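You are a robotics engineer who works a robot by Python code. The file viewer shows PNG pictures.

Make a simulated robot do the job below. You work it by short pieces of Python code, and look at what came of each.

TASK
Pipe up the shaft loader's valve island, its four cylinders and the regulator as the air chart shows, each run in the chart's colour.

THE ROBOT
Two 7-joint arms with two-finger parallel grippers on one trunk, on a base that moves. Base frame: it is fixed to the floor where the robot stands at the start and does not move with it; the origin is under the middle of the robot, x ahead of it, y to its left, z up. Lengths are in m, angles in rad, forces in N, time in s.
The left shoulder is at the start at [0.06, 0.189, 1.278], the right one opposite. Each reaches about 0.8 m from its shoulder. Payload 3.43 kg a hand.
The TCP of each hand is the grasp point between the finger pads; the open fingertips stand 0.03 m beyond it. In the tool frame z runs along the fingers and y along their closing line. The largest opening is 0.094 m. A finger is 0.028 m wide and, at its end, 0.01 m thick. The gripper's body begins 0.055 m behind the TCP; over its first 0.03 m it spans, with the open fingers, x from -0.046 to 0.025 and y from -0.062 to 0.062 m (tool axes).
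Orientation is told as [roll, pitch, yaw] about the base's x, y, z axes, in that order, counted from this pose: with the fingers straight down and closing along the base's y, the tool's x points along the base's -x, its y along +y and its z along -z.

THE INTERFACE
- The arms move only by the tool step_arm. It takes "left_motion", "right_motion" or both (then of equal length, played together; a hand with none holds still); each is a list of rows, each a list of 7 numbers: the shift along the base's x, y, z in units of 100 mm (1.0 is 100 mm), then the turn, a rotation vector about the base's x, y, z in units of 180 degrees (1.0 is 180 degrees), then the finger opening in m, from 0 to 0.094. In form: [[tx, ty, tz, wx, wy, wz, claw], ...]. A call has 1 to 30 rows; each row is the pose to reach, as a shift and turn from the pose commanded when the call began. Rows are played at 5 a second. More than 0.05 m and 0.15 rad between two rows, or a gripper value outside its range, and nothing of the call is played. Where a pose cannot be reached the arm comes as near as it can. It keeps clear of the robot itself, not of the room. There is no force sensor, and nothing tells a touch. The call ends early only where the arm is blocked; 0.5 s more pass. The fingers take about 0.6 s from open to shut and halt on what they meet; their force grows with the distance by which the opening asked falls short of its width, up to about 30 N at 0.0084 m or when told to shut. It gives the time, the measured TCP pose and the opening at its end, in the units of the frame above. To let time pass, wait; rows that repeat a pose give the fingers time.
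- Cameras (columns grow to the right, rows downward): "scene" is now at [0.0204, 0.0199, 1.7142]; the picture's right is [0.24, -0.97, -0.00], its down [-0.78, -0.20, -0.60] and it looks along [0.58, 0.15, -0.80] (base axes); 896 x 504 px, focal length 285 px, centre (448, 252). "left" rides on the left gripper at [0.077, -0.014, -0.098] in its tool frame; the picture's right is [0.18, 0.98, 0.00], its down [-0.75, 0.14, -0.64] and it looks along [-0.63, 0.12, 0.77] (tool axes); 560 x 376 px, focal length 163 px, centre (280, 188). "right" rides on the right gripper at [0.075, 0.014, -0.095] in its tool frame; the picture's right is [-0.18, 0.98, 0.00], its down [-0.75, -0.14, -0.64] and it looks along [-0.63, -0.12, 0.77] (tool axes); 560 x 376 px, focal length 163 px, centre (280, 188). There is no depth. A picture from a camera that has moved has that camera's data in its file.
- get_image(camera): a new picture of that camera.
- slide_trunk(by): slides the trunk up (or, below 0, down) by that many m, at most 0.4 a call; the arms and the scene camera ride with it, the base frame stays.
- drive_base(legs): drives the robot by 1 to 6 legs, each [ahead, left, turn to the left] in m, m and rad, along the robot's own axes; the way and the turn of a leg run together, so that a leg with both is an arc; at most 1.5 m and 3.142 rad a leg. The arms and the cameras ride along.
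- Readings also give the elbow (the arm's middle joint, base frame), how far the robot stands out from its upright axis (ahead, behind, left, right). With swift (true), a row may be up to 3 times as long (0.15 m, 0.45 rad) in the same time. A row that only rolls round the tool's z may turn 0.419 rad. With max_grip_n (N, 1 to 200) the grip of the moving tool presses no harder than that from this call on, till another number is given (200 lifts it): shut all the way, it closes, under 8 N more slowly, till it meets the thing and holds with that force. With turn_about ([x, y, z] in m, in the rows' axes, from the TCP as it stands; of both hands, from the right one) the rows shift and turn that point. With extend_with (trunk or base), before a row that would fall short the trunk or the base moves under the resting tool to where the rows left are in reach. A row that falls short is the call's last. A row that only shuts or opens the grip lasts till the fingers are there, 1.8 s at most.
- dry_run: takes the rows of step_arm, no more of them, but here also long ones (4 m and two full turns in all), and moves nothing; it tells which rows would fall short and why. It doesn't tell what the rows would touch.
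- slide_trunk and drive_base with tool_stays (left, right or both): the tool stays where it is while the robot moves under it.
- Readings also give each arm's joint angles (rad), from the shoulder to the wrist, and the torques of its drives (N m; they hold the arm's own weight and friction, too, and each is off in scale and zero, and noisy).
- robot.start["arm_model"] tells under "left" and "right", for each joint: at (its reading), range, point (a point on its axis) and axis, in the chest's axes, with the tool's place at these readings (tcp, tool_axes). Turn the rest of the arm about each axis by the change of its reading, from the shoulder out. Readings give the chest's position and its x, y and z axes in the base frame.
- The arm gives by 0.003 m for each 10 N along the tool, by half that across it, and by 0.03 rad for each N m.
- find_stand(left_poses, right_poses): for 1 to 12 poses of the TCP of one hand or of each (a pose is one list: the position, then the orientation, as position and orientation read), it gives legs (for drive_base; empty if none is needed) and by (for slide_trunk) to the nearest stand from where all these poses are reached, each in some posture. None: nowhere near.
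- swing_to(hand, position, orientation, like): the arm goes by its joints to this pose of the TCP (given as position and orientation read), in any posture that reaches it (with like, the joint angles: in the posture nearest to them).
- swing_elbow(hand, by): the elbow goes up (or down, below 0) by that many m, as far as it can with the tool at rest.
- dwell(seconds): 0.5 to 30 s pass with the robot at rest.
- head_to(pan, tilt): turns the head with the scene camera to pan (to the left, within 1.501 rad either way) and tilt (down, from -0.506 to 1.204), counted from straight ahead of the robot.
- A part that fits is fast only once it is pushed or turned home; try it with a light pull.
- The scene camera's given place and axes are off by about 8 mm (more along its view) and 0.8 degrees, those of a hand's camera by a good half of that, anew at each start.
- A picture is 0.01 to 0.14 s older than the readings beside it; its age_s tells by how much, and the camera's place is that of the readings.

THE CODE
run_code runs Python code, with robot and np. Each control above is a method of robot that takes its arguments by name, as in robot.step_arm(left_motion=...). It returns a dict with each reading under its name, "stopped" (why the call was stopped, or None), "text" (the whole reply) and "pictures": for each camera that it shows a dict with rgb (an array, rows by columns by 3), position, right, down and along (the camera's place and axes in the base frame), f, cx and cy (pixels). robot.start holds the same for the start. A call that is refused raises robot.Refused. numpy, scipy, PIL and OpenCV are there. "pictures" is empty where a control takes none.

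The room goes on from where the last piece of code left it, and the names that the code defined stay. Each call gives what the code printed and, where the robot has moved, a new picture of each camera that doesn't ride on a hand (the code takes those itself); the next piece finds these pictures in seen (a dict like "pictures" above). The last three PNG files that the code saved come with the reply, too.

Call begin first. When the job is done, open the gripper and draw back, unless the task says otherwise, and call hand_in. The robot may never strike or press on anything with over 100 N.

Request:
begin()

```text
The code runs in /workdir/runs/start0.
time: 0.0
left_position: [0.423, 0.3859, 1.1479]
left_orientation: [0.0, 0.001, 0.002]
left_finger_gap: 0.0942
left_joint angles: [0.497, 0.531, 0.077, 1.77, 0.0, 0.763, -0.497]
left_joint torques: [-0.61, -12.39, -7.98, -4.72, -0.05, 0.05, -0.26]
left_elbow: [0.2359, 0.2836, 1.526]
right_position: [0.375, -0.3604, 1.1491]
right_orientation: [-0.002, 0.002, 0.0]
right_finger_gap: 0.0941
right_joint angles: [0.501, 0.302, 0.265, 1.904, 0.0, 0.668, -0.501]
right_joint torques: [-0.52, -10.96, -6.7, -4.11, 0.05, 0.09, 0.12]
right_elbow: [0.2037, -0.2674, 1.5447]
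trunk travel left (down, up): [-0.85, 0.14]
robot x, y, heading: [0.0045, 0.0009, -0.002]
stands out: [0.477, 0.23, 0.447, 0.422]
chest position: [0.0012, 0.0015, 1.2786]
chest axes: [[1.0, 0.0, -0.0015], [0.0, 1.0, -0.0001], [0.0015, 0.0001, 1.0]]
head pan, tilt: [0.248, 0.927]
at 0 s; pictures: scene
```

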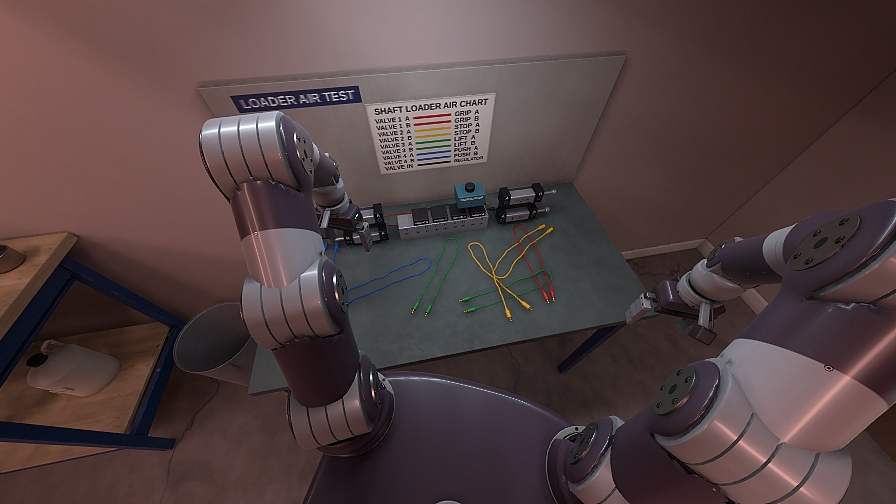

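```python
import json, os
from PIL import Image
print(robot.start.keys())
print(json.dumps(robot.start['arm_model'],default=str))
print([m for m in dir(robot) if not m.startswith('_')])
def save(p,name,scale=1,crop=None):
    im=Image.fromarray(p['rgb'])
    if crop: im=im.crop(crop)
    if scale!=1: im=im.resize((int(im.width*scale),int(im.height*scale)),Image.LANCZOS)
    im.save(name)
r=robot.get_image(camera='scene')
print(r['text'])
p=r['pictures']['scene']
print({k:v for k,v in p.items() if k!='rgb'})
save(p,'s.png',4,(300,70,620,340))
for c in ['left','right']:
    r=robot.get_image(camera=c); save(r['pictures'][c],c+'.png',2)
    print({k:v for k,v in r['pictures'][c].items() if k!='rgb'})
```

```text
dict_keys(['stopped', 'text', 'time', 'left_position', 'left_orientation', 'left_finger_gap', 'left_joint angles', 'left_joint torques', 'left_elbow', 'right_position', 'right_orientation', 'right_finger_gap', 'right_joint angles', 'right_joint torques', 'right_elbow', 'trunk travel left (down, up)', 'robot x, y, heading', 'stands out', 'chest position', 'chest axes', 'head pan, tilt', 'pictures', 'arm_model'])
{"left": {"at": [0.49777, 0.53075, 0.07662, 1.77029, 0.00017, 0.76341, -0.49794], "range": [[-2.25147, 2.25147], [-0.31416, 2.70526], [-0.45379, 1.65806], [0.03491, 2.56563], [-2.86234, 2.86234], [-2.00713, 0.95993], [-3.00197, 3.00197]], "point": [[0.0583, 0.1887, -0.0995], [0.0581, 0.1887, 0.0005], [0.1285, 0.2271, 0.1375], [0.233, 0.2839, 0.2483], [0.3077, 0.3245, 0.2099], [0.4196, 0.3852, 0.0772], [0.4198, 0.3852, 0.0072]], "axis": [[-0.0015, -0.0001, 1.0], [-0.4775, 0.8786, -0.0006], [-0.4775, 0.8786, -0.0006], [-0.4775, 0.8786, -0.0006], [-0.6088, -0.3304, 0.7212], [-0.4776, 0.8786, -0.0008], [-0.002, -0.0002, 1.0]], "slides": [false, false, false, false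, false, false, false], "tcp": [0.4201, 0.3853, -0.1278], "tool_axes": [[-1.0, 0.0, -0.002], [0.0, 1.0, 0.0002], [0.002, 0.0002, -1.0]]}, "right": {"at": [0.50073, 0.30159, 0.26564, 1.90485, 0.00017, 0.66916, -0.50073], "range": [[-2.25147, 2.25147], [-0.31416, 2.70526], [-0.45379, 1.65806], [0.03491, 2.56563], [-2.86234, 2.86234], [-2.00713, 0.95993], [-3.00197, 3.00197]], "point": [[0.0583, -0.189, -0.0995], [0.0581, -0.189, 0.0005], [0.0993, -0.2116, 0.1521], [0.1996, -0.2666, 0.2675], [0.2706, -0.3055, 0.2213], [0.371, -0.3602, 0.0772], [0.3711, -0.3602, 0.0072]], "axis": [[0.0015, 0.0001, -1.0], [0.4801, 0.8772, 0.0008], [0.4801, 0.8772, 0.0008], [0.4801, 0.8772, 0.0008], [0.5456, -0.2979, -0.7834], [0.4802, 0.8772, 0.0009], [0.0018, 0.0, -1.0]], "slides": [false, false, false, false, false, false, false], "tcp": [0.3713, -0.3602, -0.1278], "tool_axes": [[-1.0, 0.0001, -0.0018], [0.0001, 1.0, 0.0], [0.0018, 0.0, -1.0]]}}
['Refused', 'start']
taken
{'position': array([0.0204, 0.0199, 1.7142]), 'right': array([ 2.450e-01, -9.695e-01, -3.000e-04]), 'down': array([-0.776 , -0.1959, -0.5996]), 'along': array([ 0.5812,  0.1471, -0.8003]), 'f': 285.1, 'cx': 448.0, 'cy': 252.0, 'age_s': 0.051}
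{'position': array([0.3473, 0.373 , 1.2445]), 'right': array([-1.833e-01,  9.831e-01,  2.000e-04]), 'down': array([0.7549, 0.1406, 0.6406]), 'along': array([ 0.6298,  0.1174, -0.7679]), 'f': 162.8, 'cx': 280.0, 'cy': 188.0, 'age_s': 0.039}
{'position': array([ 0.2994, -0.3459,  1.2453]), 'right': array([ 1.848e-01,  9.828e-01, -8.000e-04]), 'down': array([ 0.7554, -0.1415,  0.6398]), 'along': array([ 0.6287, -0.1188, -0.7686]), 'f': 162.8, 'cx': 280.0, 'cy': 188.0, 'age_s': 0.038}
at 0 s; pictures: s.png, left.png, right.png
```

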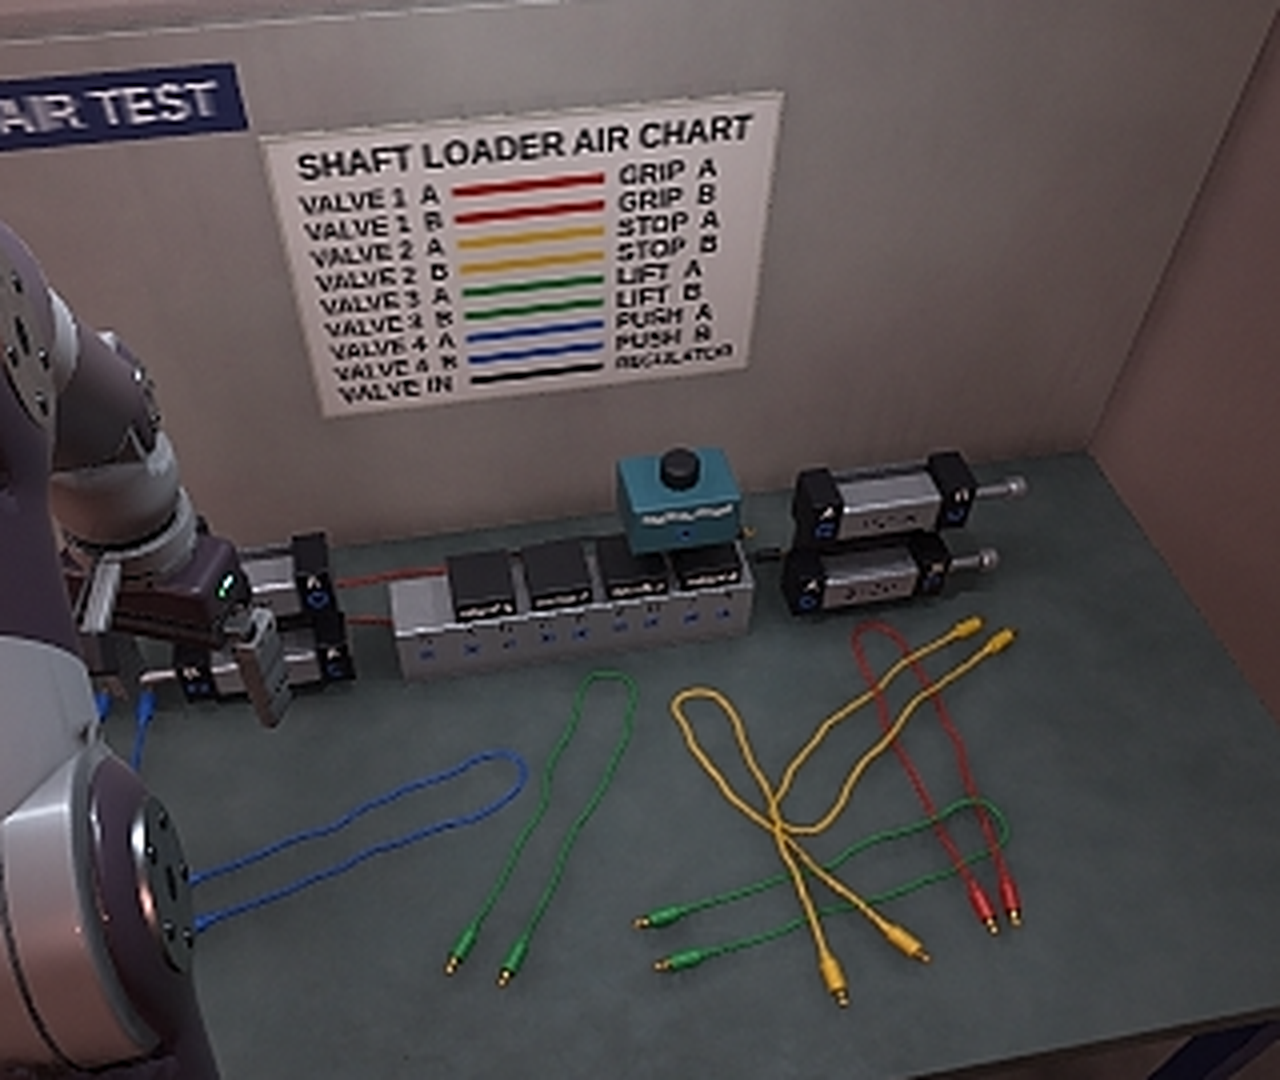

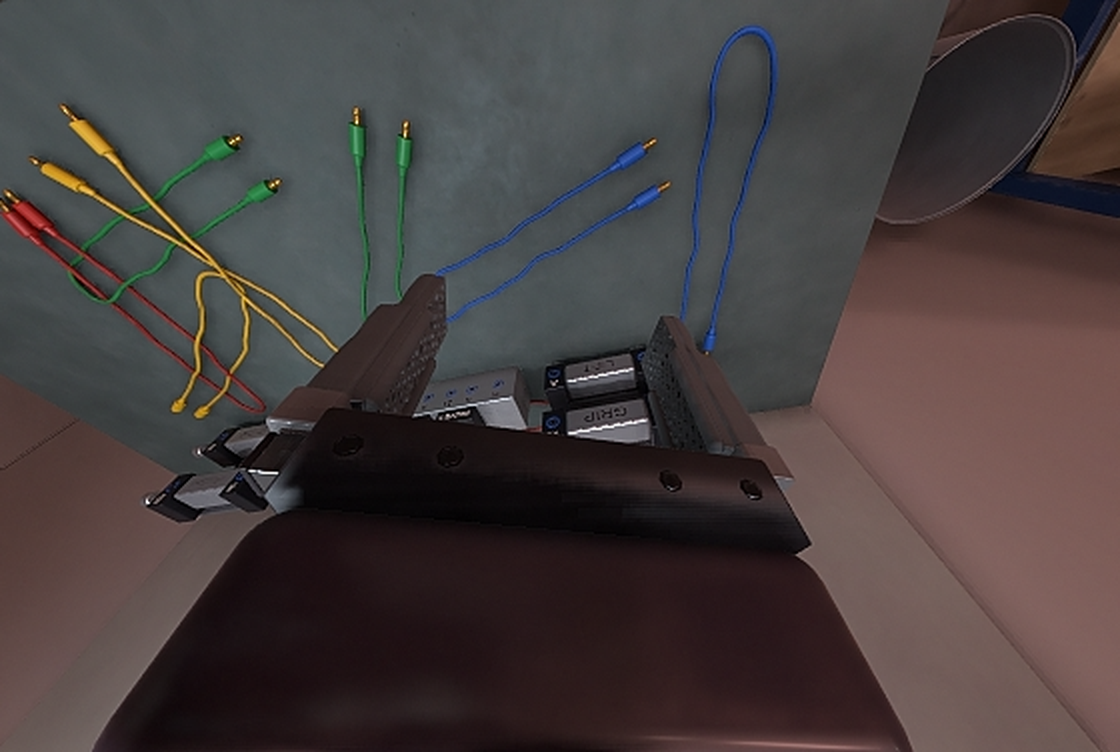

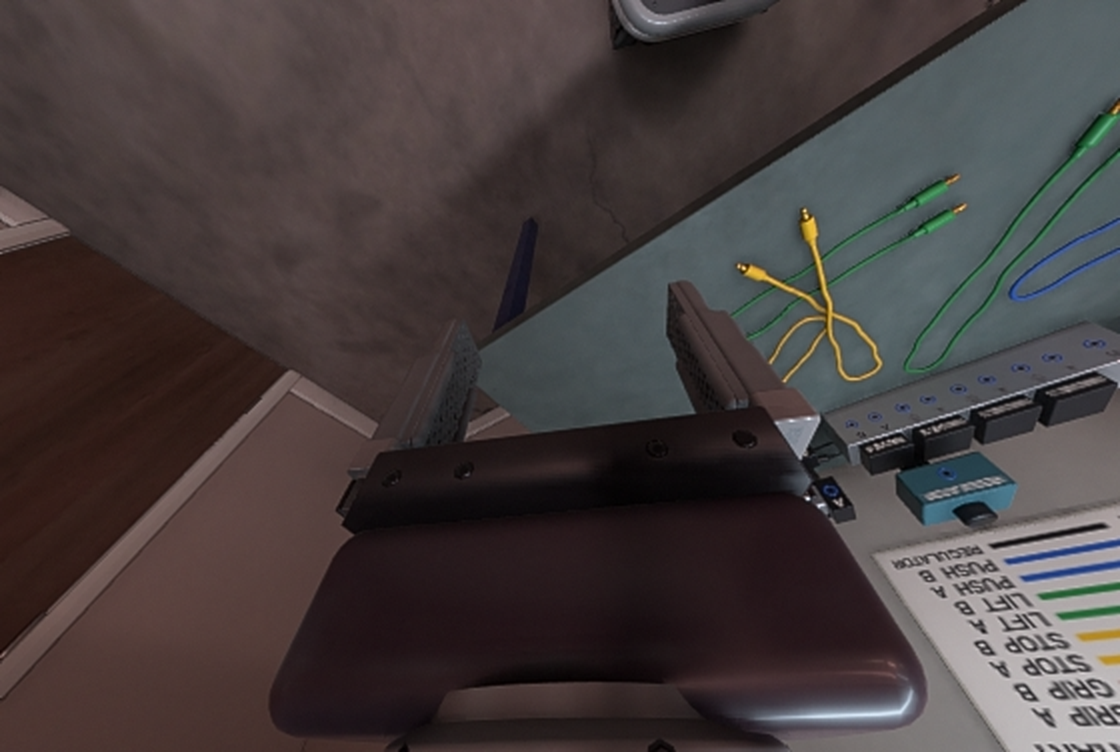

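```python
from scipy.spatial.transform import Rotation as Rot
from PIL import ImageDraw
import cv2
np.set_printoptions(precision=4,suppress=True,linewidth=160)
R0=np.diag([-1.,1,-1])
def o2R(o): return Rot.from_euler('xyz',o).as_matrix()@R0
def R2o(R): return Rot.from_matrix(R@R0.T).as_euler('xyz')
def ray(p,u,v):
    d=p['along']+(u-p['cx'])/p['f']*p['right']+(v-p['cy'])/p['f']*p['down']
    return np.array(p['position']),d/np.linalg.norm(d)
def onz(p,u,v,z):
    o,d=ray(p,u,v); return o+d*(z-o[2])/d[2]
def proj(p,X):
    X=np.asarray(X)-p['position']; z=X@p['along']
    return np.stack([p['cx']+p['f']*(X@p['right'])/z,p['cy']+p['f']*(X@p['down'])/z],-1)
def tri(obs):
    A=np.zeros((3,3));b=np.zeros(3)
    for p,u,v in obs:
        o,d=ray(p,u,v);M=np.eye(3)-np.outer(d,d);A+=M;b+=M@o
    X=np.linalg.solve(A,b)
    return X,[np.round(proj(p,X)-[u,v],1) for p,u,v in obs]
S0=robot.get_image(camera='scene')['pictures']['scene']
L0=robot.get_image(camera='left')['pictures']['left']
Rr0=robot.get_image(camera='right')['pictures']['right']
def sc(u,v): return (S0,300+u/4,70+v/4)
print(tri([sc(451,968),(L0,406/2,125/2)]))
print(tri([sc(503,981),(L0,357/2,113/2)]))
print(tri([sc(640,923),(L0,277/2,184/2),(Rr0,962/2,207/2)]))
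print(tri([sc(660,965),(L0,238/2,139/2),(Rr0,955/2,178/2)]))
print(tri([sc(843,1000),(L0,65/2,108/2),(Rr0,806/2,212/2)]))
print(tri([sc(428,654),(L0,499/2,385/2),(Rr0,1094/2,343/2)]))
print(tri([sc(724,614),(Rr0,852/2,425/2)]))
print(tri([sc(686,535),(Rr0,948/2,474/2)]))
print(robot.get_image(camera='scene').keys())
```

```text
(array([0.387 , 0.2304, 0.8452]), [array([ 0.7, -0.7]), array([ 0.7, -1.6])])
(array([0.3862, 0.1857, 0.8457]), [array([ 0.6, -0.7]), array([ 0.6, -1.6])])
(array([0.4683, 0.0866, 0.8395]), [array([ 1.3, -0.6]), array([1.6, 0. ]), array([ 1.7, -1.3])])
(array([0.4339, 0.0622, 0.8397]), [array([ 1.3, -0.5]), array([1.9, 0.9]), array([ 2. , -1.9])])
(array([ 0.4384, -0.0878,  0.8426]), [array([ 1.1, -0.4]), array([2.3, 1.7]), array([ 1.3, -2.1])])
(array([0.6893, 0.3464, 0.8653]), [array([ 2.1, -0.4]), array([ 1.8, -0.8]), array([ 2.4, -0.2])])
(array([0.8211, 0.0824, 0.8554]), [array([ 0.3, -0.6]), array([ 0.1, -0.8])])
(array([0.7991, 0.1254, 0.9748]), [array([ 0.4, -0.6]), array([ 0.1, -0.9])])
dict_keys(['stopped', 'text', 'taken', 'pictures'])
at 0 s; pictures: none, as the robot has not moved
```

```python
for n,(u,v) in dict(fl=(248,393),fr=(647,316),br=(571,183),f2=(400,365),f3=(560,332),b2=(420,203)).items():
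    print(n,onz(S0,u,v,0.837))
print('bl',onz(L0,811/2,405/2,0.837), onz(L0,945/2,5/2,0.837))
r=robot.head_to(pan=0.45,tilt=1.2)
print(r['text'])
p=robot.get_image(camera='scene')['pictures']['scene']; save(p,'s.png',1.5)
r=robot.head_to(pan=0.45,tilt=0.8)
```

```text
fl [0.0408 0.6041 0.837 ]
fr [ 0.5626 -0.5182  0.837 ]
br [ 1.1913 -0.2796  0.837 ]
f2 [0.2168 0.2166 0.837 ]
f3 [ 0.4367 -0.2416  0.837 ]
b2 [0.8892 0.3671 0.837 ]
bl [0.6659 0.882  0.837 ] [0.2256 0.6777 0.837 ]
time: 1.2
left_position: [0.4233, 0.3858, 1.148]
left_orientation: [0.0, 0.001, 0.002]
left_finger_gap: 0.0942
left_joint angles: [0.497, 0.532, 0.077, 1.77, 0.0, 0.766, -0.497]
left_joint torques: [-0.72, -12.8, -8.27, -4.71, -0.04, 0.05, -0.26]
left_elbow: [0.2359, 0.2836, 1.526]
right_position: [0.3752, -0.3605, 1.1493]
right_orientation: [-0.002, 0.002, 0.0]
right_finger_gap: 0.0941
right_joint angles: [0.501, 0.302, 0.265, 1.904, 0.0, 0.672, -0.499]
right_joint torques: [-0.49, -10.94, -6.65, -4.3, 0.06, 0.09, 0.08]
right_elbow: [0.2037, -0.2674, 1.5447]
trunk travel left (down, up): [-0.85, 0.14]
robot x, y, heading: [0.0045, 0.0009, -0.002]
stands out: [0.478, 0.23, 0.447, 0.422]
chest position: [0.0012, 0.0015, 1.2786]
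chest axes: [[1.0, 0.0, -0.0015], [0.0, 1.0, -0.0001], [0.0015, 0.0001, 1.0]]
head pan, tilt: [0.449, 1.201]
at 2 s; pictures: scene, s.png
```

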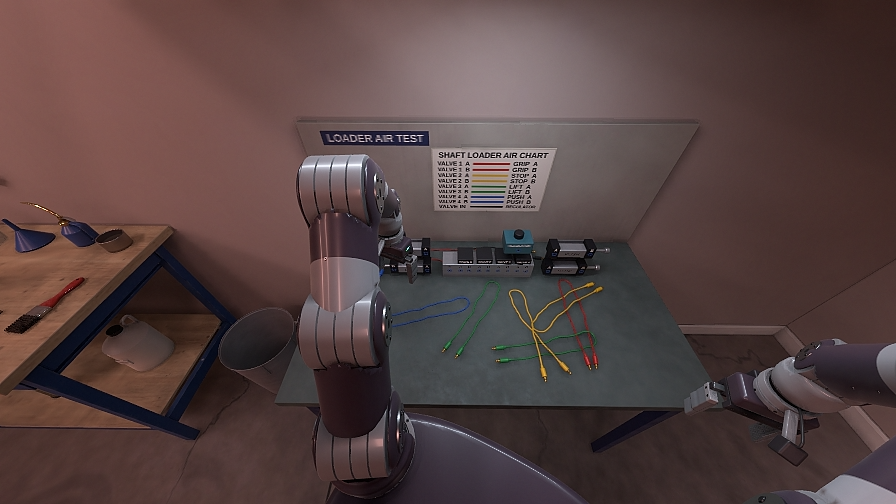

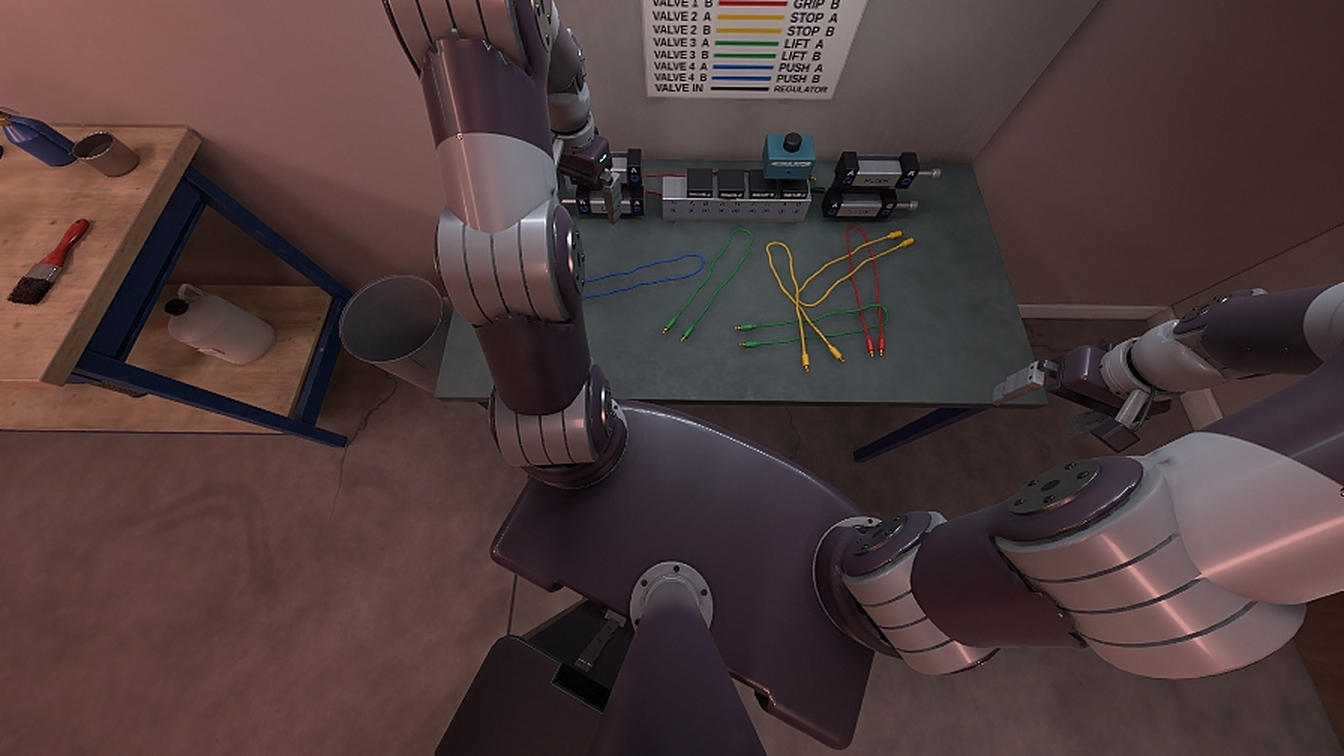

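```python
r=robot.drive_base(legs=[[0,0,0.437],[0,-0.11,0]])
print(r['text'])
r=robot.head_to(pan=0,tilt=0.9)
p=robot.get_image(camera='scene')['pictures']['scene']; save(p,'s.png',3,(230,90,670,400))
```

```text
time: 5.6
left_position: [0.2678, 0.4275, 1.1483]
left_orientation: [-0.001, 0.001, 0.438]
left_finger_gap: 0.0942
left_joint angles: [0.497, 0.531, 0.077, 1.77, 0.0, 0.764, -0.496]
left_joint torques: [-0.53, -12.15, -8.07, -4.95, 0.01, 0.07, -0.28]
left_elbow: [0.1407, 0.2563, 1.5252]
right_position: [0.5389, -0.268, 1.1485]
right_orientation: [-0.001, 0.002, 0.438]
right_finger_gap: 0.0941
right_joint angles: [0.501, 0.302, 0.265, 1.904, 0.0, 0.67, -0.501]
right_joint torques: [-0.72, -11.27, -6.69, -4.12, -0.02, 0.06, 0.13]
right_elbow: [0.3412, -0.253, 1.5464]
trunk travel left (down, up): [-0.85, 0.14]
robot x, y, heading: [0.052, -0.0988, 0.441]
stands out: [0.478, 0.262, 0.448, 0.422]
chest position: [0.0503, -0.1007, 1.2767]
chest axes: [[0.9053, 0.4247, -0.0014], [-0.4247, 0.9053, -0.0004], [0.0011, 0.001, 1.0]]
head pan, tilt: [0.449, 0.799]
at 7 s; pictures: scene, s.png
```

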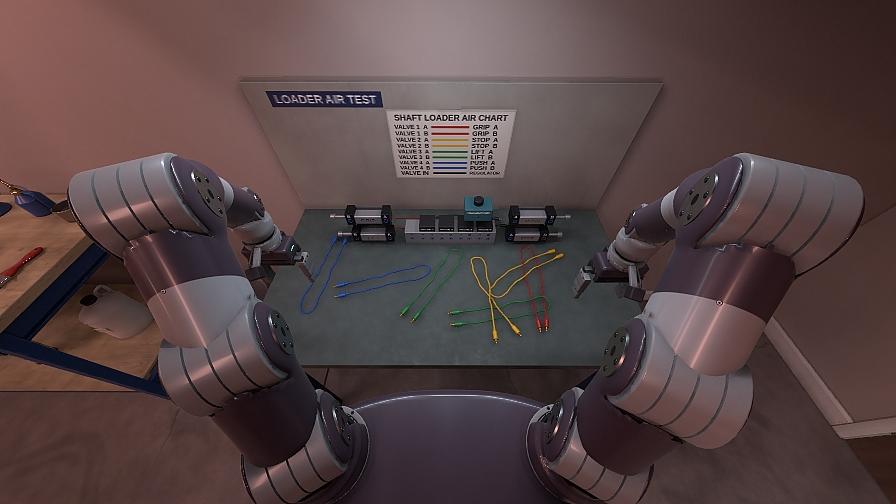

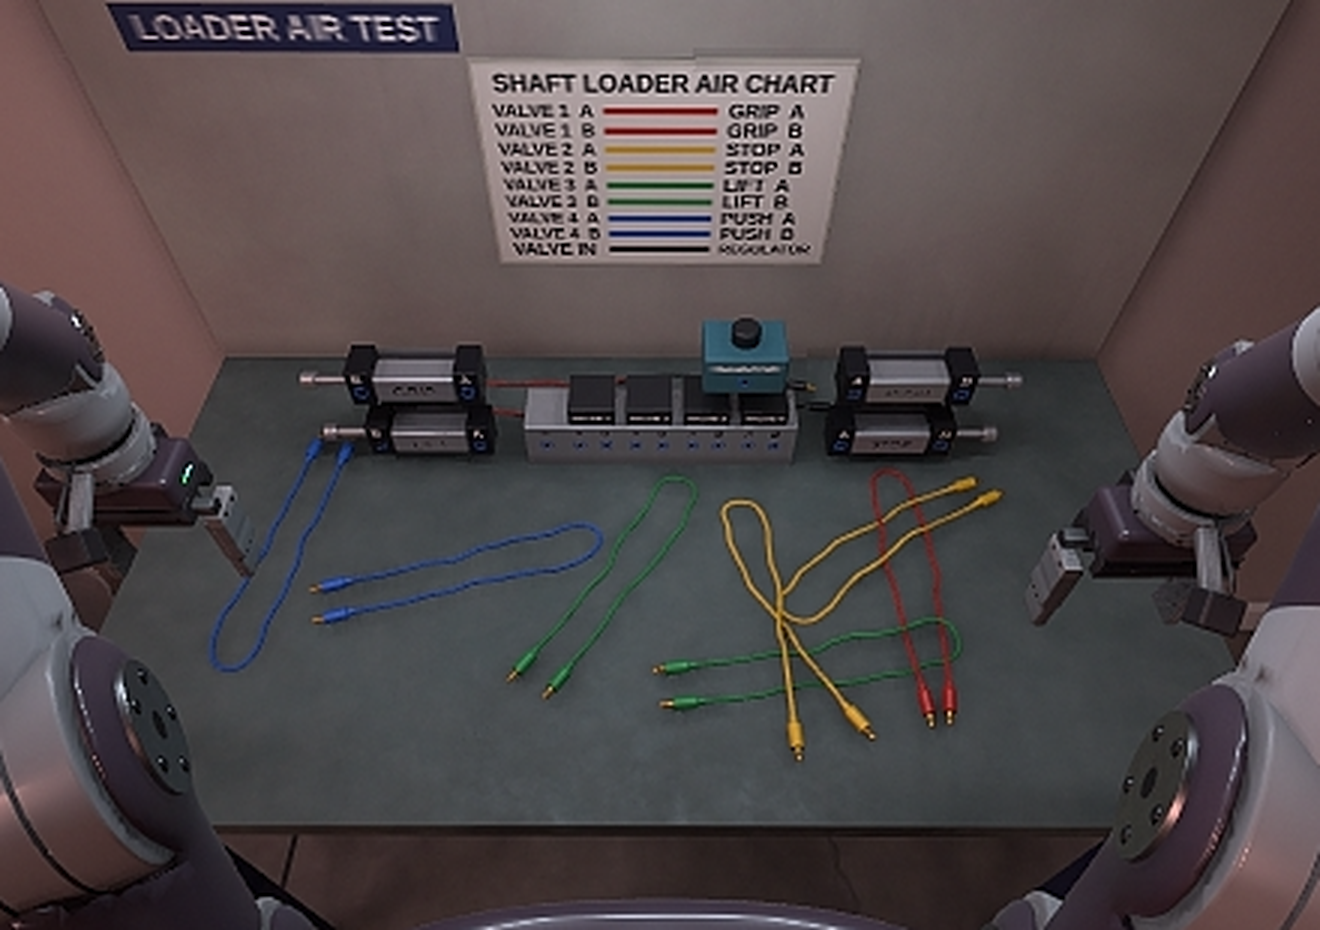

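```python
TH=0.435
Q=Rot.from_euler('z',TH).as_matrix()   # W->base
def Wp(p):
    q=dict(p)
    for k in ['position','right','down','along']: q[k]=Q.T@np.array(p[k])
    return q
ST={}
CMD={}
GR={'left':0.094,'right':0.094}
def upd(r):
    for k,v in r.items():
        if k not in('pictures',): ST[k]=v
    return r
def meas(h): return Q.T@np.array(ST[h+'_position']), Q.T@o2R(ST[h+'_orientation'])
def sync(h=None):
    for k in ([h] if h else ['left','right']): CMD[k]=meas(k)
def ori(yaw=0,tilt=0,roll=0):
    # degrees; yaw: direction of tool -x ; tilt: fingers lean toward tool -x side; roll about the horizontal forward axis
    return (Rot.from_euler('z',yaw,degrees=True)*Rot.from_euler('x',roll,degrees=True)*Rot.from_euler('y',-tilt,degrees=True)).as_matrix()@R0
def mkrows(h,way,step=0.03,astep=0.12,start=None):
    p0,Ra=start or CMD[h]; rows=[]; pc,Rc=p0,Ra; g=GR[h]
    for w in way:
        p,R=np.array(w[0],float),w[1]
        if R is None: R=Rc
        if len(w)>2 and w[2] is not None: g=w[2]
        rv=Rot.from_matrix(R@Rc.T).as_rotvec()
        n=max(1,int(np.ceil(max(np.linalg.norm(p-pc)/step,np.linalg.norm(rv)/astep)-1e-6)))
        for i in range(1,n+1):
            rows.append((pc+(p-pc)*i/n,Rot.from_rotvec(rv*i/n).as_matrix()@Rc,g))
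        pc,Rc=p,R
    return rows
def enc(rows,p0,Ra):
    return [[float(x) for x in list(Q@(p-p0)*10)+list(Q@Rot.from_matrix(R@Ra.T).as_rotvec()/np.pi)+[g]] for p,R,g in rows]
def play(h,rows,quiet=False,**kw):
    ok=True
    for i in range(0,len(rows),30):
        ch=rows[i:i+30]
        r=upd(robot.step_arm(**{h+'_motion':enc(ch,*CMD[h])},**kw))
        GR[h]=ch[-1][2]
        p,R=meas(h)
        e=p-ch[-1][0]; ea=np.linalg.norm(Rot.from_matrix(R@ch[-1][1].T).as_rotvec())
        if r['stopped'] or 'short' in r['text']:
            print('STOPPED',r['stopped'],[l for l in r['text'].split('\n') if 'short' in l],e,ea); sync(h); ok=False; break
        CMD[h]=(ch[-1][0],ch[-1][1])
    if not quiet: print(h,'at',p,'err mm',np.round(e*1000,1),'ang',round(ea,4),'gap',ST[h+'_finger_gap'])
    return ok
def go(h,p,R=None,g=None,step=0.03,astep=0.12,**kw): return play(h,mkrows(h,[(p,R,g)],step,astep),**kw)
def path(h,way,step=0.03,astep=0.12,**kw): return play(h,mkrows(h,way,step,astep),**kw)
def rel(h,d,g=None,**kw): return go(h,CMD[h][0]+np.array(d,float),None,g,**kw)
def grip(h,g,n=2,**kw): return play(h,[(CMD[h][0],CMD[h][1],g)]*n,**kw)
def dry(h,way):
    rows=mkrows(h,way,0.15,0.4)[:30]
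    r=robot.dry_run(**{h+'_motion':enc(rows,*CMD[h])}); print(r['text']); return r
def pic(c): return Wp(robot.get_image(camera=c)['pictures'][c])
upd(robot.dwell(seconds=0.5)); sync()
print(CMD)
S1=pic('scene')
def s3(u,v,z=0.84): return onz(S1,230+u/3,90+v/3,z)
for n,uv in dict(bl=(225,357),br=(1097,360),f1=(250,825),f2=(1100,828),isl_l=(530,463),isl_r=(793,463),lc1=(372,455),lc2=(492,455),rc1=(828,457),rc2=(950,457),red1=(500,383),red2=(505,414),bk1=(800,385),bk2=(815,406)).items(): print(n,s3(*uv,0.836))
dry('left',[((0.6,0.1,1.0),ori(0,30))])
dry('left',[((0.8,0.1,1.2),ori(-90,0))])
```

```text
{'left': (array([0.423 , 0.2748, 1.1484]), array([[-1.   , -0.003, -0.001],
       [-0.003,  1.   , -0.001],
       [ 0.001, -0.001, -1.   ]])), 'right': (array([ 0.3759, -0.4702,  1.1485]), array([[-1.   , -0.003, -0.002],
       [-0.003,  1.   , -0.001],
       [ 0.002, -0.001, -1.   ]]))}
bl [0.9647 0.5316 0.836 ]
br [ 0.9641 -0.7665  0.836 ]
f1 [0.2884 0.2927 0.836 ]
f2 [ 0.2893 -0.5557  0.836 ]
isl_l [0.7609 0.0574 0.836 ]
isl_r [ 0.7625 -0.2954  0.836 ]
lc1 [0.774  0.2723 0.836 ]
lc2 [0.7747 0.1101 0.836 ]
rc1 [ 0.7732 -0.3436  0.836 ]
rc2 [ 0.774  -0.5082  0.836 ]
red1 [0.9119 0.1153 0.836 ]
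red2 [0.8505 0.1011 0.836 ]
bk1 [ 0.9098 -0.3197  0.836 ]
bk2 [ 0.868  -0.3367  0.836 ]
every row is in reach
left hand would fall short: row 2, 3, 4 (row 2: joint 6 at its end (1 is at the shoulder); short by 0.105 m and 0.401 rad; no clear posture reaches the last pose from here; it does with the base 0.3 m ahead and 0.0 to the left; with extend_with the robot looks for a place from which the rows are in reach)
at 7 s; pictures: scene
```

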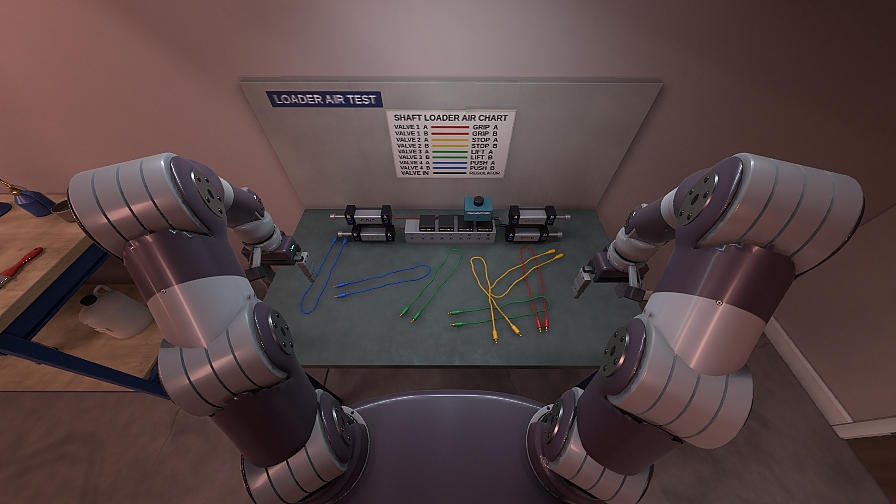

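```python
r=dry('right',[((0.25,-0.6,1.05),ori(90,10))])
if 'every row' in r['text']:
    go('right',(0.25,-0.6,1.05),ori(90,10))
    p=pic('right'); Image.fromarray(p['rgb'][::-1,::-1]).resize((1120,752),Image.LANCZOS).save('r.png'); PR=p
    print(p['position'])
```

```text
every row is in reach
right at [ 0.2497 -0.6005  1.0506] err mm [-0.3 -0.5  0.6] ang 0.0035 gap 0.0941
[ 0.2355 -0.6913  1.1316]
at 11 s; pictures: scene, r.png
```

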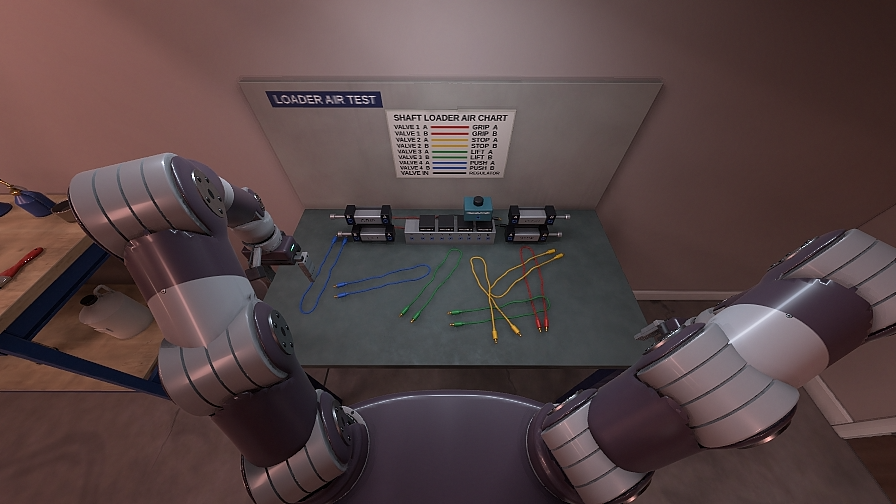

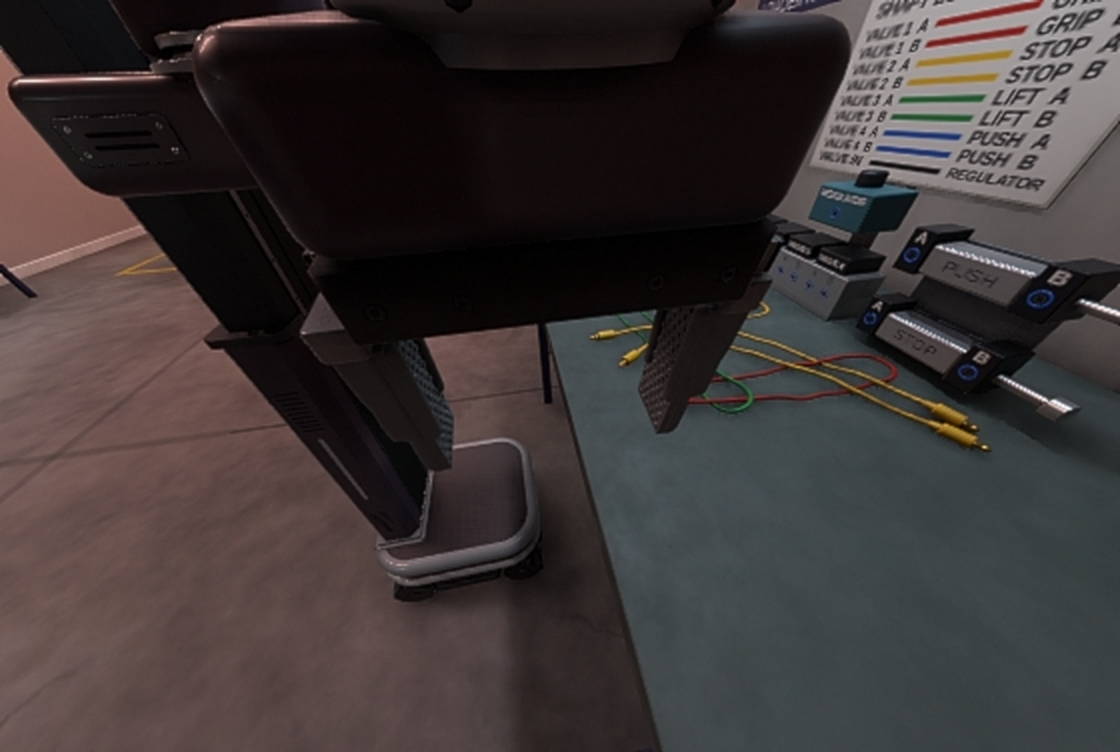

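```python
go('right',(0.38,-0.47,1.15),ori(0,15))
go('left',(0.38,0.25,1.15),ori(0,15))
r=upd(robot.drive_base(legs=[[0.22,0,0]])); print(r['text']); sync()
robot.head_to(pan=0,tilt=1.1)
S2=pic('scene'); save(S2,'s.png',3,(230,90,670,400))
print(CMD)
```

```text
right at [ 0.379  -0.47    1.1514] err mm [-1.  -0.   1.4] ang 0.0056 gap 0.0941
left at [0.3798 0.2502 1.1484] err mm [-0.2  0.2 -1.6] ang 0.0079 gap 0.0942
time: 18.4
left_position: [0.4355, 0.4792, 1.1479]
left_orientation: [0.002, -0.262, 0.437]
left_finger_gap: 0.0942
left_joint angles: [0.572, 0.258, 0.213, 2.107, 0.398, 0.367, -0.93]
left_joint torques: [-0.39, -10.31, -6.9, -4.0, 0.09, -0.15, -0.3]
left_elbow: [0.2916, 0.3079, 1.5577]
right_position: [0.7383, -0.1761, 1.1504]
right_orientation: [-0.003, -0.264, 0.438]
right_finger_gap: 0.0941
right_joint angles: [0.578, 0.208, 0.276, 2.086, 0.394, 0.374, -0.93]
right_joint torques: [-0.27, -10.58, -6.21, -3.82, 0.18, -0.12, 0.07]
right_elbow: [0.5119, -0.1759, 1.5574]
trunk travel left (down, up): [-0.85, 0.14]
robot x, y, heading: [0.239, -0.0106, 0.441]
stands out: [0.412, 0.253, 0.423, 0.422]
chest position: [0.2444, -0.0079, 1.2775]
chest axes: [[0.9053, 0.4247, -0.0023], [-0.4247, 0.9053, 0.0], [0.0021, 0.001, 1.0]]
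head pan, tilt: [0.0, 0.899]
{'left': (array([0.5969, 0.251 , 1.1479]), array([[-0.9659, -0.0025,  0.259 ],
       [-0.0019,  1.    ,  0.0025],
       [-0.259 ,  0.0019, -0.9659]])), 'right': (array([ 0.5953, -0.4708,  1.1504]), array([[-0.9653, -0.0022,  0.261 ],
       [-0.0029,  1.    , -0.0022],
       [-0.2609, -0.0029, -0.9653]]))}
at 20 s; pictures: scene, s.png
```

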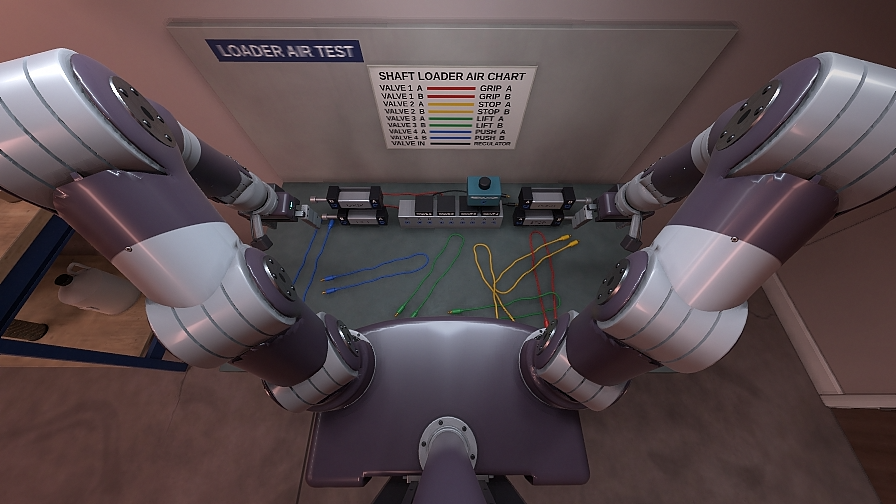

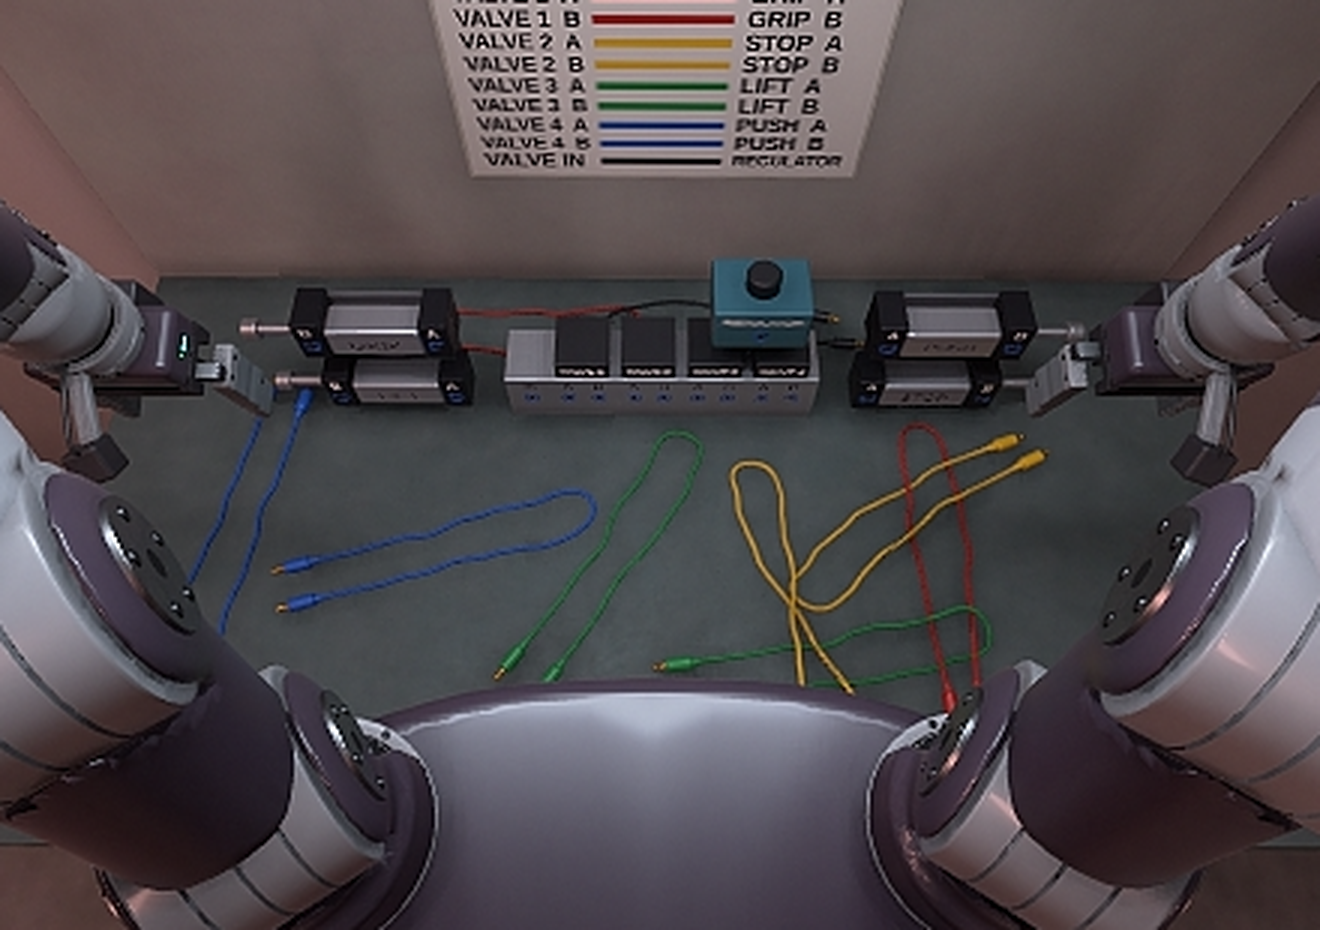

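```python
def up(p,name,scale=2,crop=None,flip=True):
    a=p['rgb'][::-1,::-1] if flip else p['rgb']
    im=Image.fromarray(np.ascontiguousarray(a))
    if crop: im=im.crop(crop)
    im=im.resize((int(im.width*scale),int(im.height*scale)),Image.BICUBIC); im.save(name); return im
def hp(h):
    p=pic(h); p['tcp']=meas(h); p['h']=h; p['gap']=ST[h+'_finger_gap']
    return p
go('left',(0.69,0.06,0.93),ori(0,25))
go('right',(0.69,-0.32,0.93),ori(0,25))
a=hp('left'); b=hp('right')
up(a,'l.png',2.5); up(b,'r.png',2.5)
print(ST['text'])
```

```text
left at [0.6907 0.0598 0.9323] err mm [ 0.7 -0.2  2.3] ang 0.006 gap 0.0942
right at [ 0.6897 -0.3211  0.9311] err mm [-0.3 -1.1  1.1] ang 0.0017 gap 0.0941
time: 26.0
left_position: [0.601, 0.3456, 0.9322]
left_orientation: [0.006, -0.436, 0.435]
left_finger_gap: 0.0942
left_joint angles: [-0.061, 0.269, 1.602, 0.843, 1.316, -0.031, -1.262]
left_joint torques: [-0.72, -10.54, -8.18, -3.92, -0.05, -0.15, -0.26]
left_elbow: [0.3898, 0.2571, 1.3515]
right_position: [0.7608, -0.0005, 0.9311]
right_orientation: [-0.001, -0.435, 0.435]
right_finger_gap: 0.0941
right_joint angles: [0.065, 0.255, 1.646, 0.799, 1.326, 0.024, -1.381]
right_joint torques: [-0.43, -10.86, -7.02, -3.67, 0.01, 0.0, 0.12]
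right_elbow: [0.5432, -0.0905, 1.3475]
right joints allow a turn about the tool's z of: [5.934, -2.443]
trunk travel left (down, up): [-0.85, 0.14]
robot x, y, heading: [0.2389, -0.0106, 0.441]
stands out: [0.5, 0.253, 0.258, 0.273]
chest position: [0.2447, -0.0095, 1.2771]
chest axes: [[0.9053, 0.4248, -0.0015], [-0.4248, 0.9053, 0.0001], [0.0014, 0.0006, 1.0]]
head pan, tilt: [0.0, 1.1]
at 26 s; pictures: scene, l.png, r.png
```

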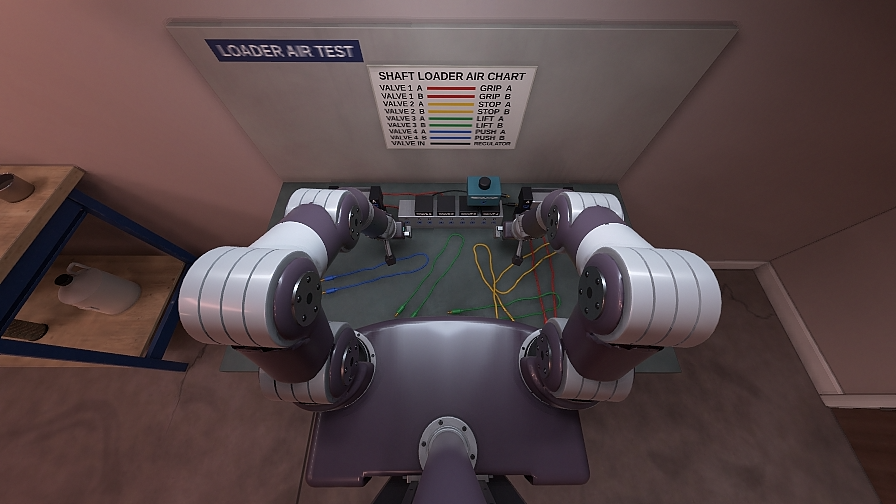

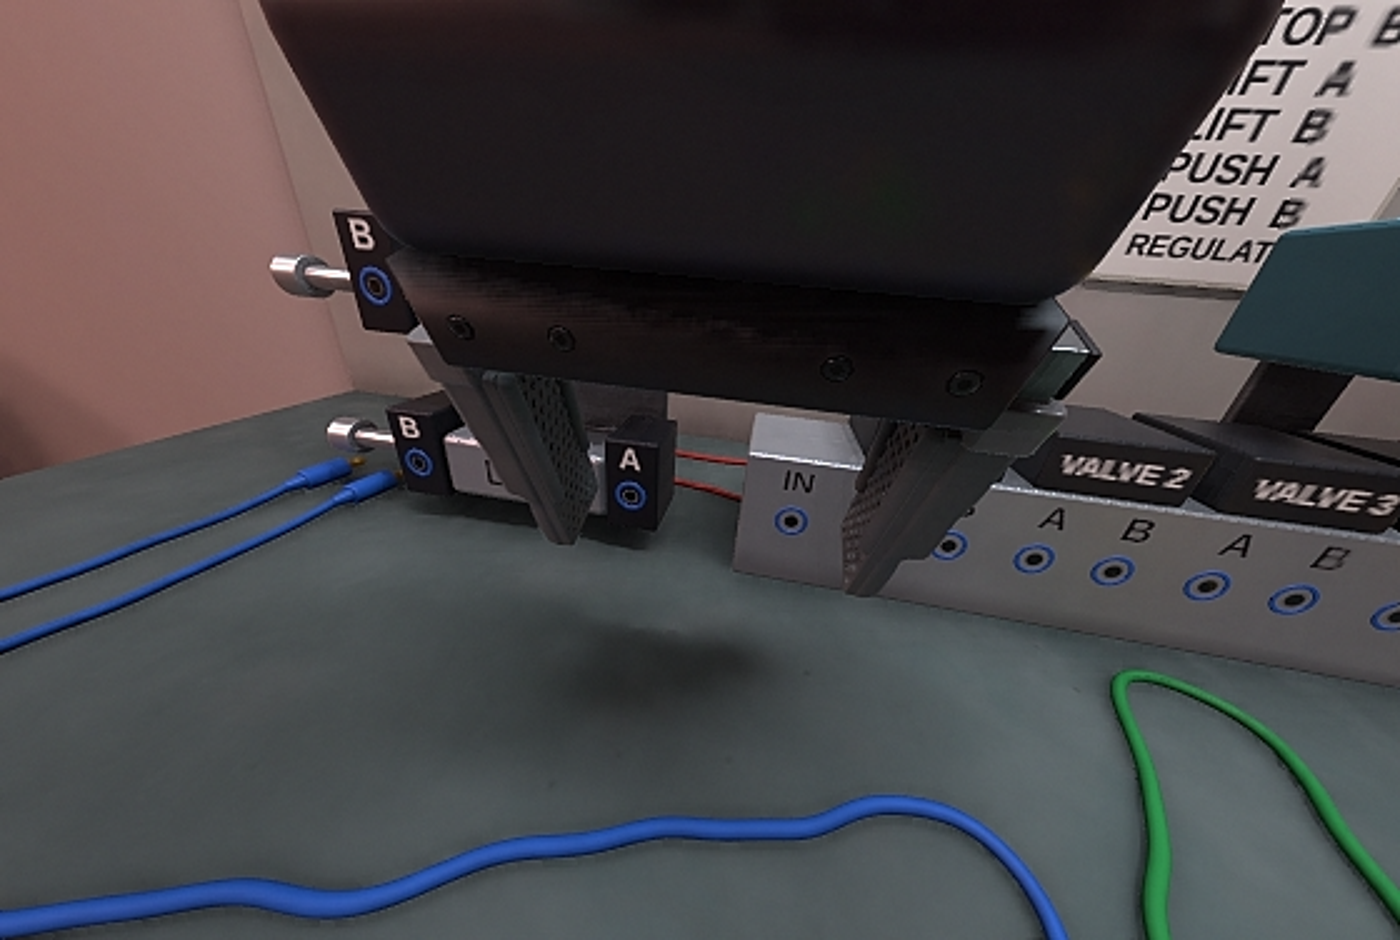

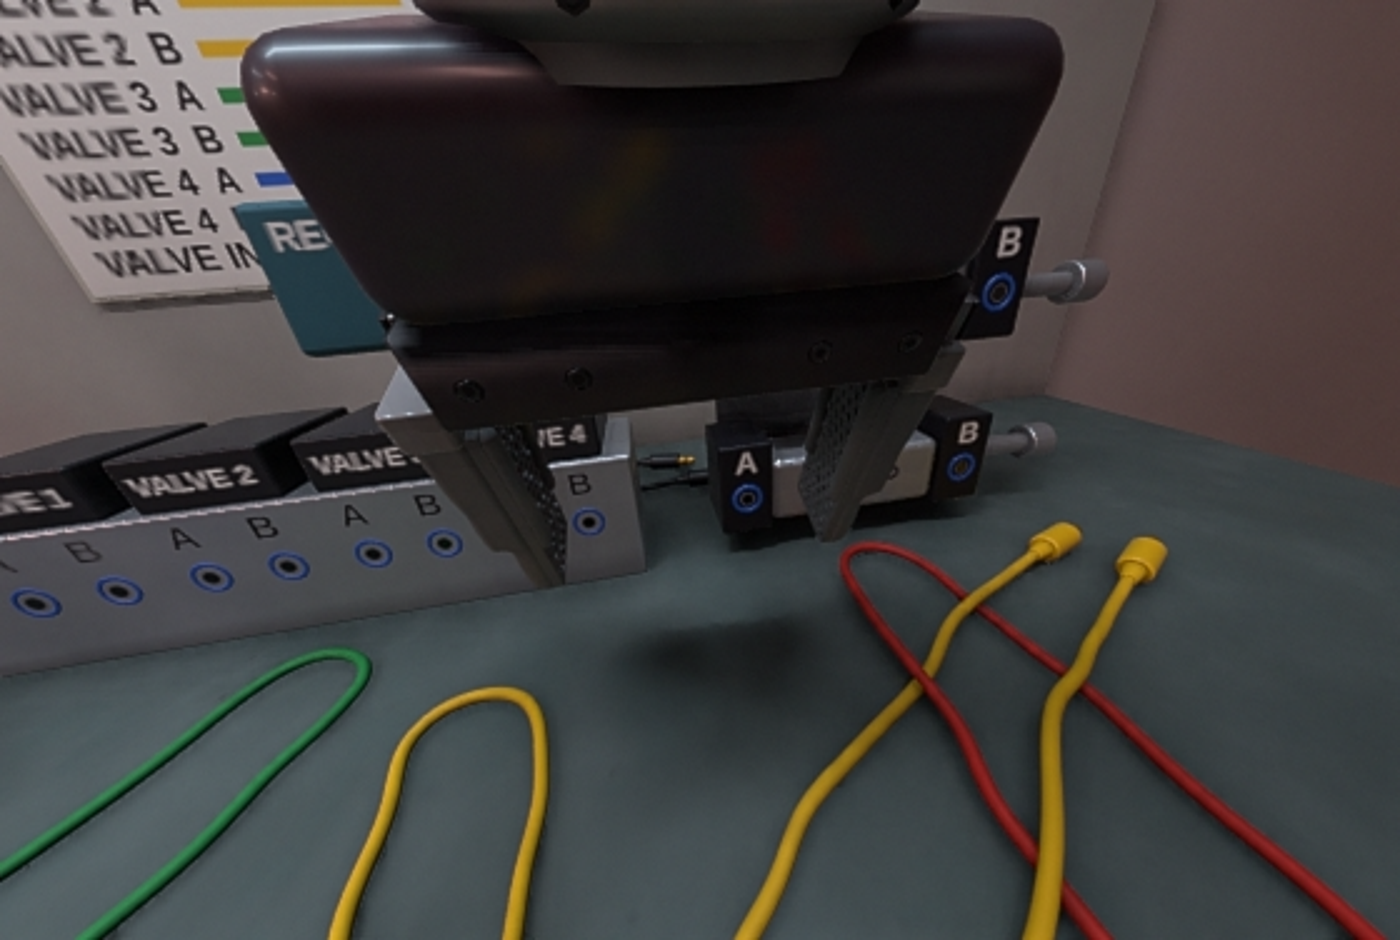

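```python
def F(p,u,v,s=2.5,crop=(0,0)): return (p,560-(u/s+crop[0]),376-(v/s+crop[1]))
def S2o(u,v): return (S2,230+u/3,90+v/3)
print('2A',tri([F(a,1034,558),F(b,212,577)]))
print('2B',tri([F(a,1112,571),F(b,289,566)]))
print('3A',tri([F(a,1207,585),F(b,373,553)]))
print('3B',tri([F(a,1294,599),F(b,444,542)]))
print('1B',tri([F(a,947,545),F(b,120,591)]))
print('IN',tri([F(a,791,521),S2o(532,398)]))
print('4B',tri([F(b,589,522),S2o(791,398)]))
print('LA',tri([F(a,630,495),S2o(455,398)]))
print('LB',tri([F(a,418,463),S2o(342,398)]))
print('GB',tri([F(a,375,286),S2o(310,347)]))
print('SA',tri([F(b,746,498),S2o(868,400)]))
print('SB',tri([F(b,961,467),S2o(982,400)]))
print('PB',tri([F(b,998,292),S2o(1013,349)]))
def onx(p,u,v,x):
    o,d=ray(p,u,v); return o+d*(x-o[0])/d[0]
print('GA',onx(*S2o(435,345),0.775),'PA',onx(*S2o(887,348),0.775),'REG',onx(*S2o(762,337),0.775))
```

```text
2A (array([ 0.7692, -0.0976,  0.8751]), [array([-0.1,  0.9]), array([-0. , -0.9])])
2B (array([ 0.7679, -0.1311,  0.8753]), [array([-0.,  1.]), array([-0.1, -1. ])])
3A (array([ 0.7664, -0.1692,  0.8764]), [array([-0. ,  0.9]), array([-0.1, -0.9])])
3B (array([ 0.7651, -0.2021,  0.877 ]), [array([-0. ,  1.1]), array([-0.1, -1. ])])
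1B (array([ 0.7708, -0.0581,  0.8741]), [array([-0.1,  0.9]), array([-0., -1.])])
IN (array([0.7491, 0.0256, 0.8874]), [array([2. , 1.5]), array([0.8, 0.4])])
4B (array([ 0.7611, -0.2689,  0.8771]), [array([ 2.4, -2.1]), array([ 1. , -0.6])])
LA (array([0.7543, 0.1102, 0.8832]), [array([4.8, 0.5]), array([ 1.8, -0.3])])
LB (array([0.7655, 0.2455, 0.8723]), [array([ 5. , -1.9]), array([ 1.3, -1.5])])
GB (array([0.7662, 0.2468, 0.9692]), [array([ 7. , -0.9]), array([ 1.7, -1.6])])
SA (array([ 0.7509, -0.3503,  0.8855]), [array([-0.3,  0.1]), array([-0.1, -0. ])])
SB (array([ 0.761 , -0.4813,  0.8758]), [array([-3.1, -1. ]), array([-0.8, -0.8])])
PB (array([ 0.7652, -0.4838,  0.9668]), [array([-3.3, -0.3]), array([-0.8, -0.7])])
GA [0.775  0.1255 0.9532] PA [ 0.775  -0.3591  0.9507] REG [ 0.775  -0.223   0.9693]
at 26 s; pictures: none, as the robot has not moved
```

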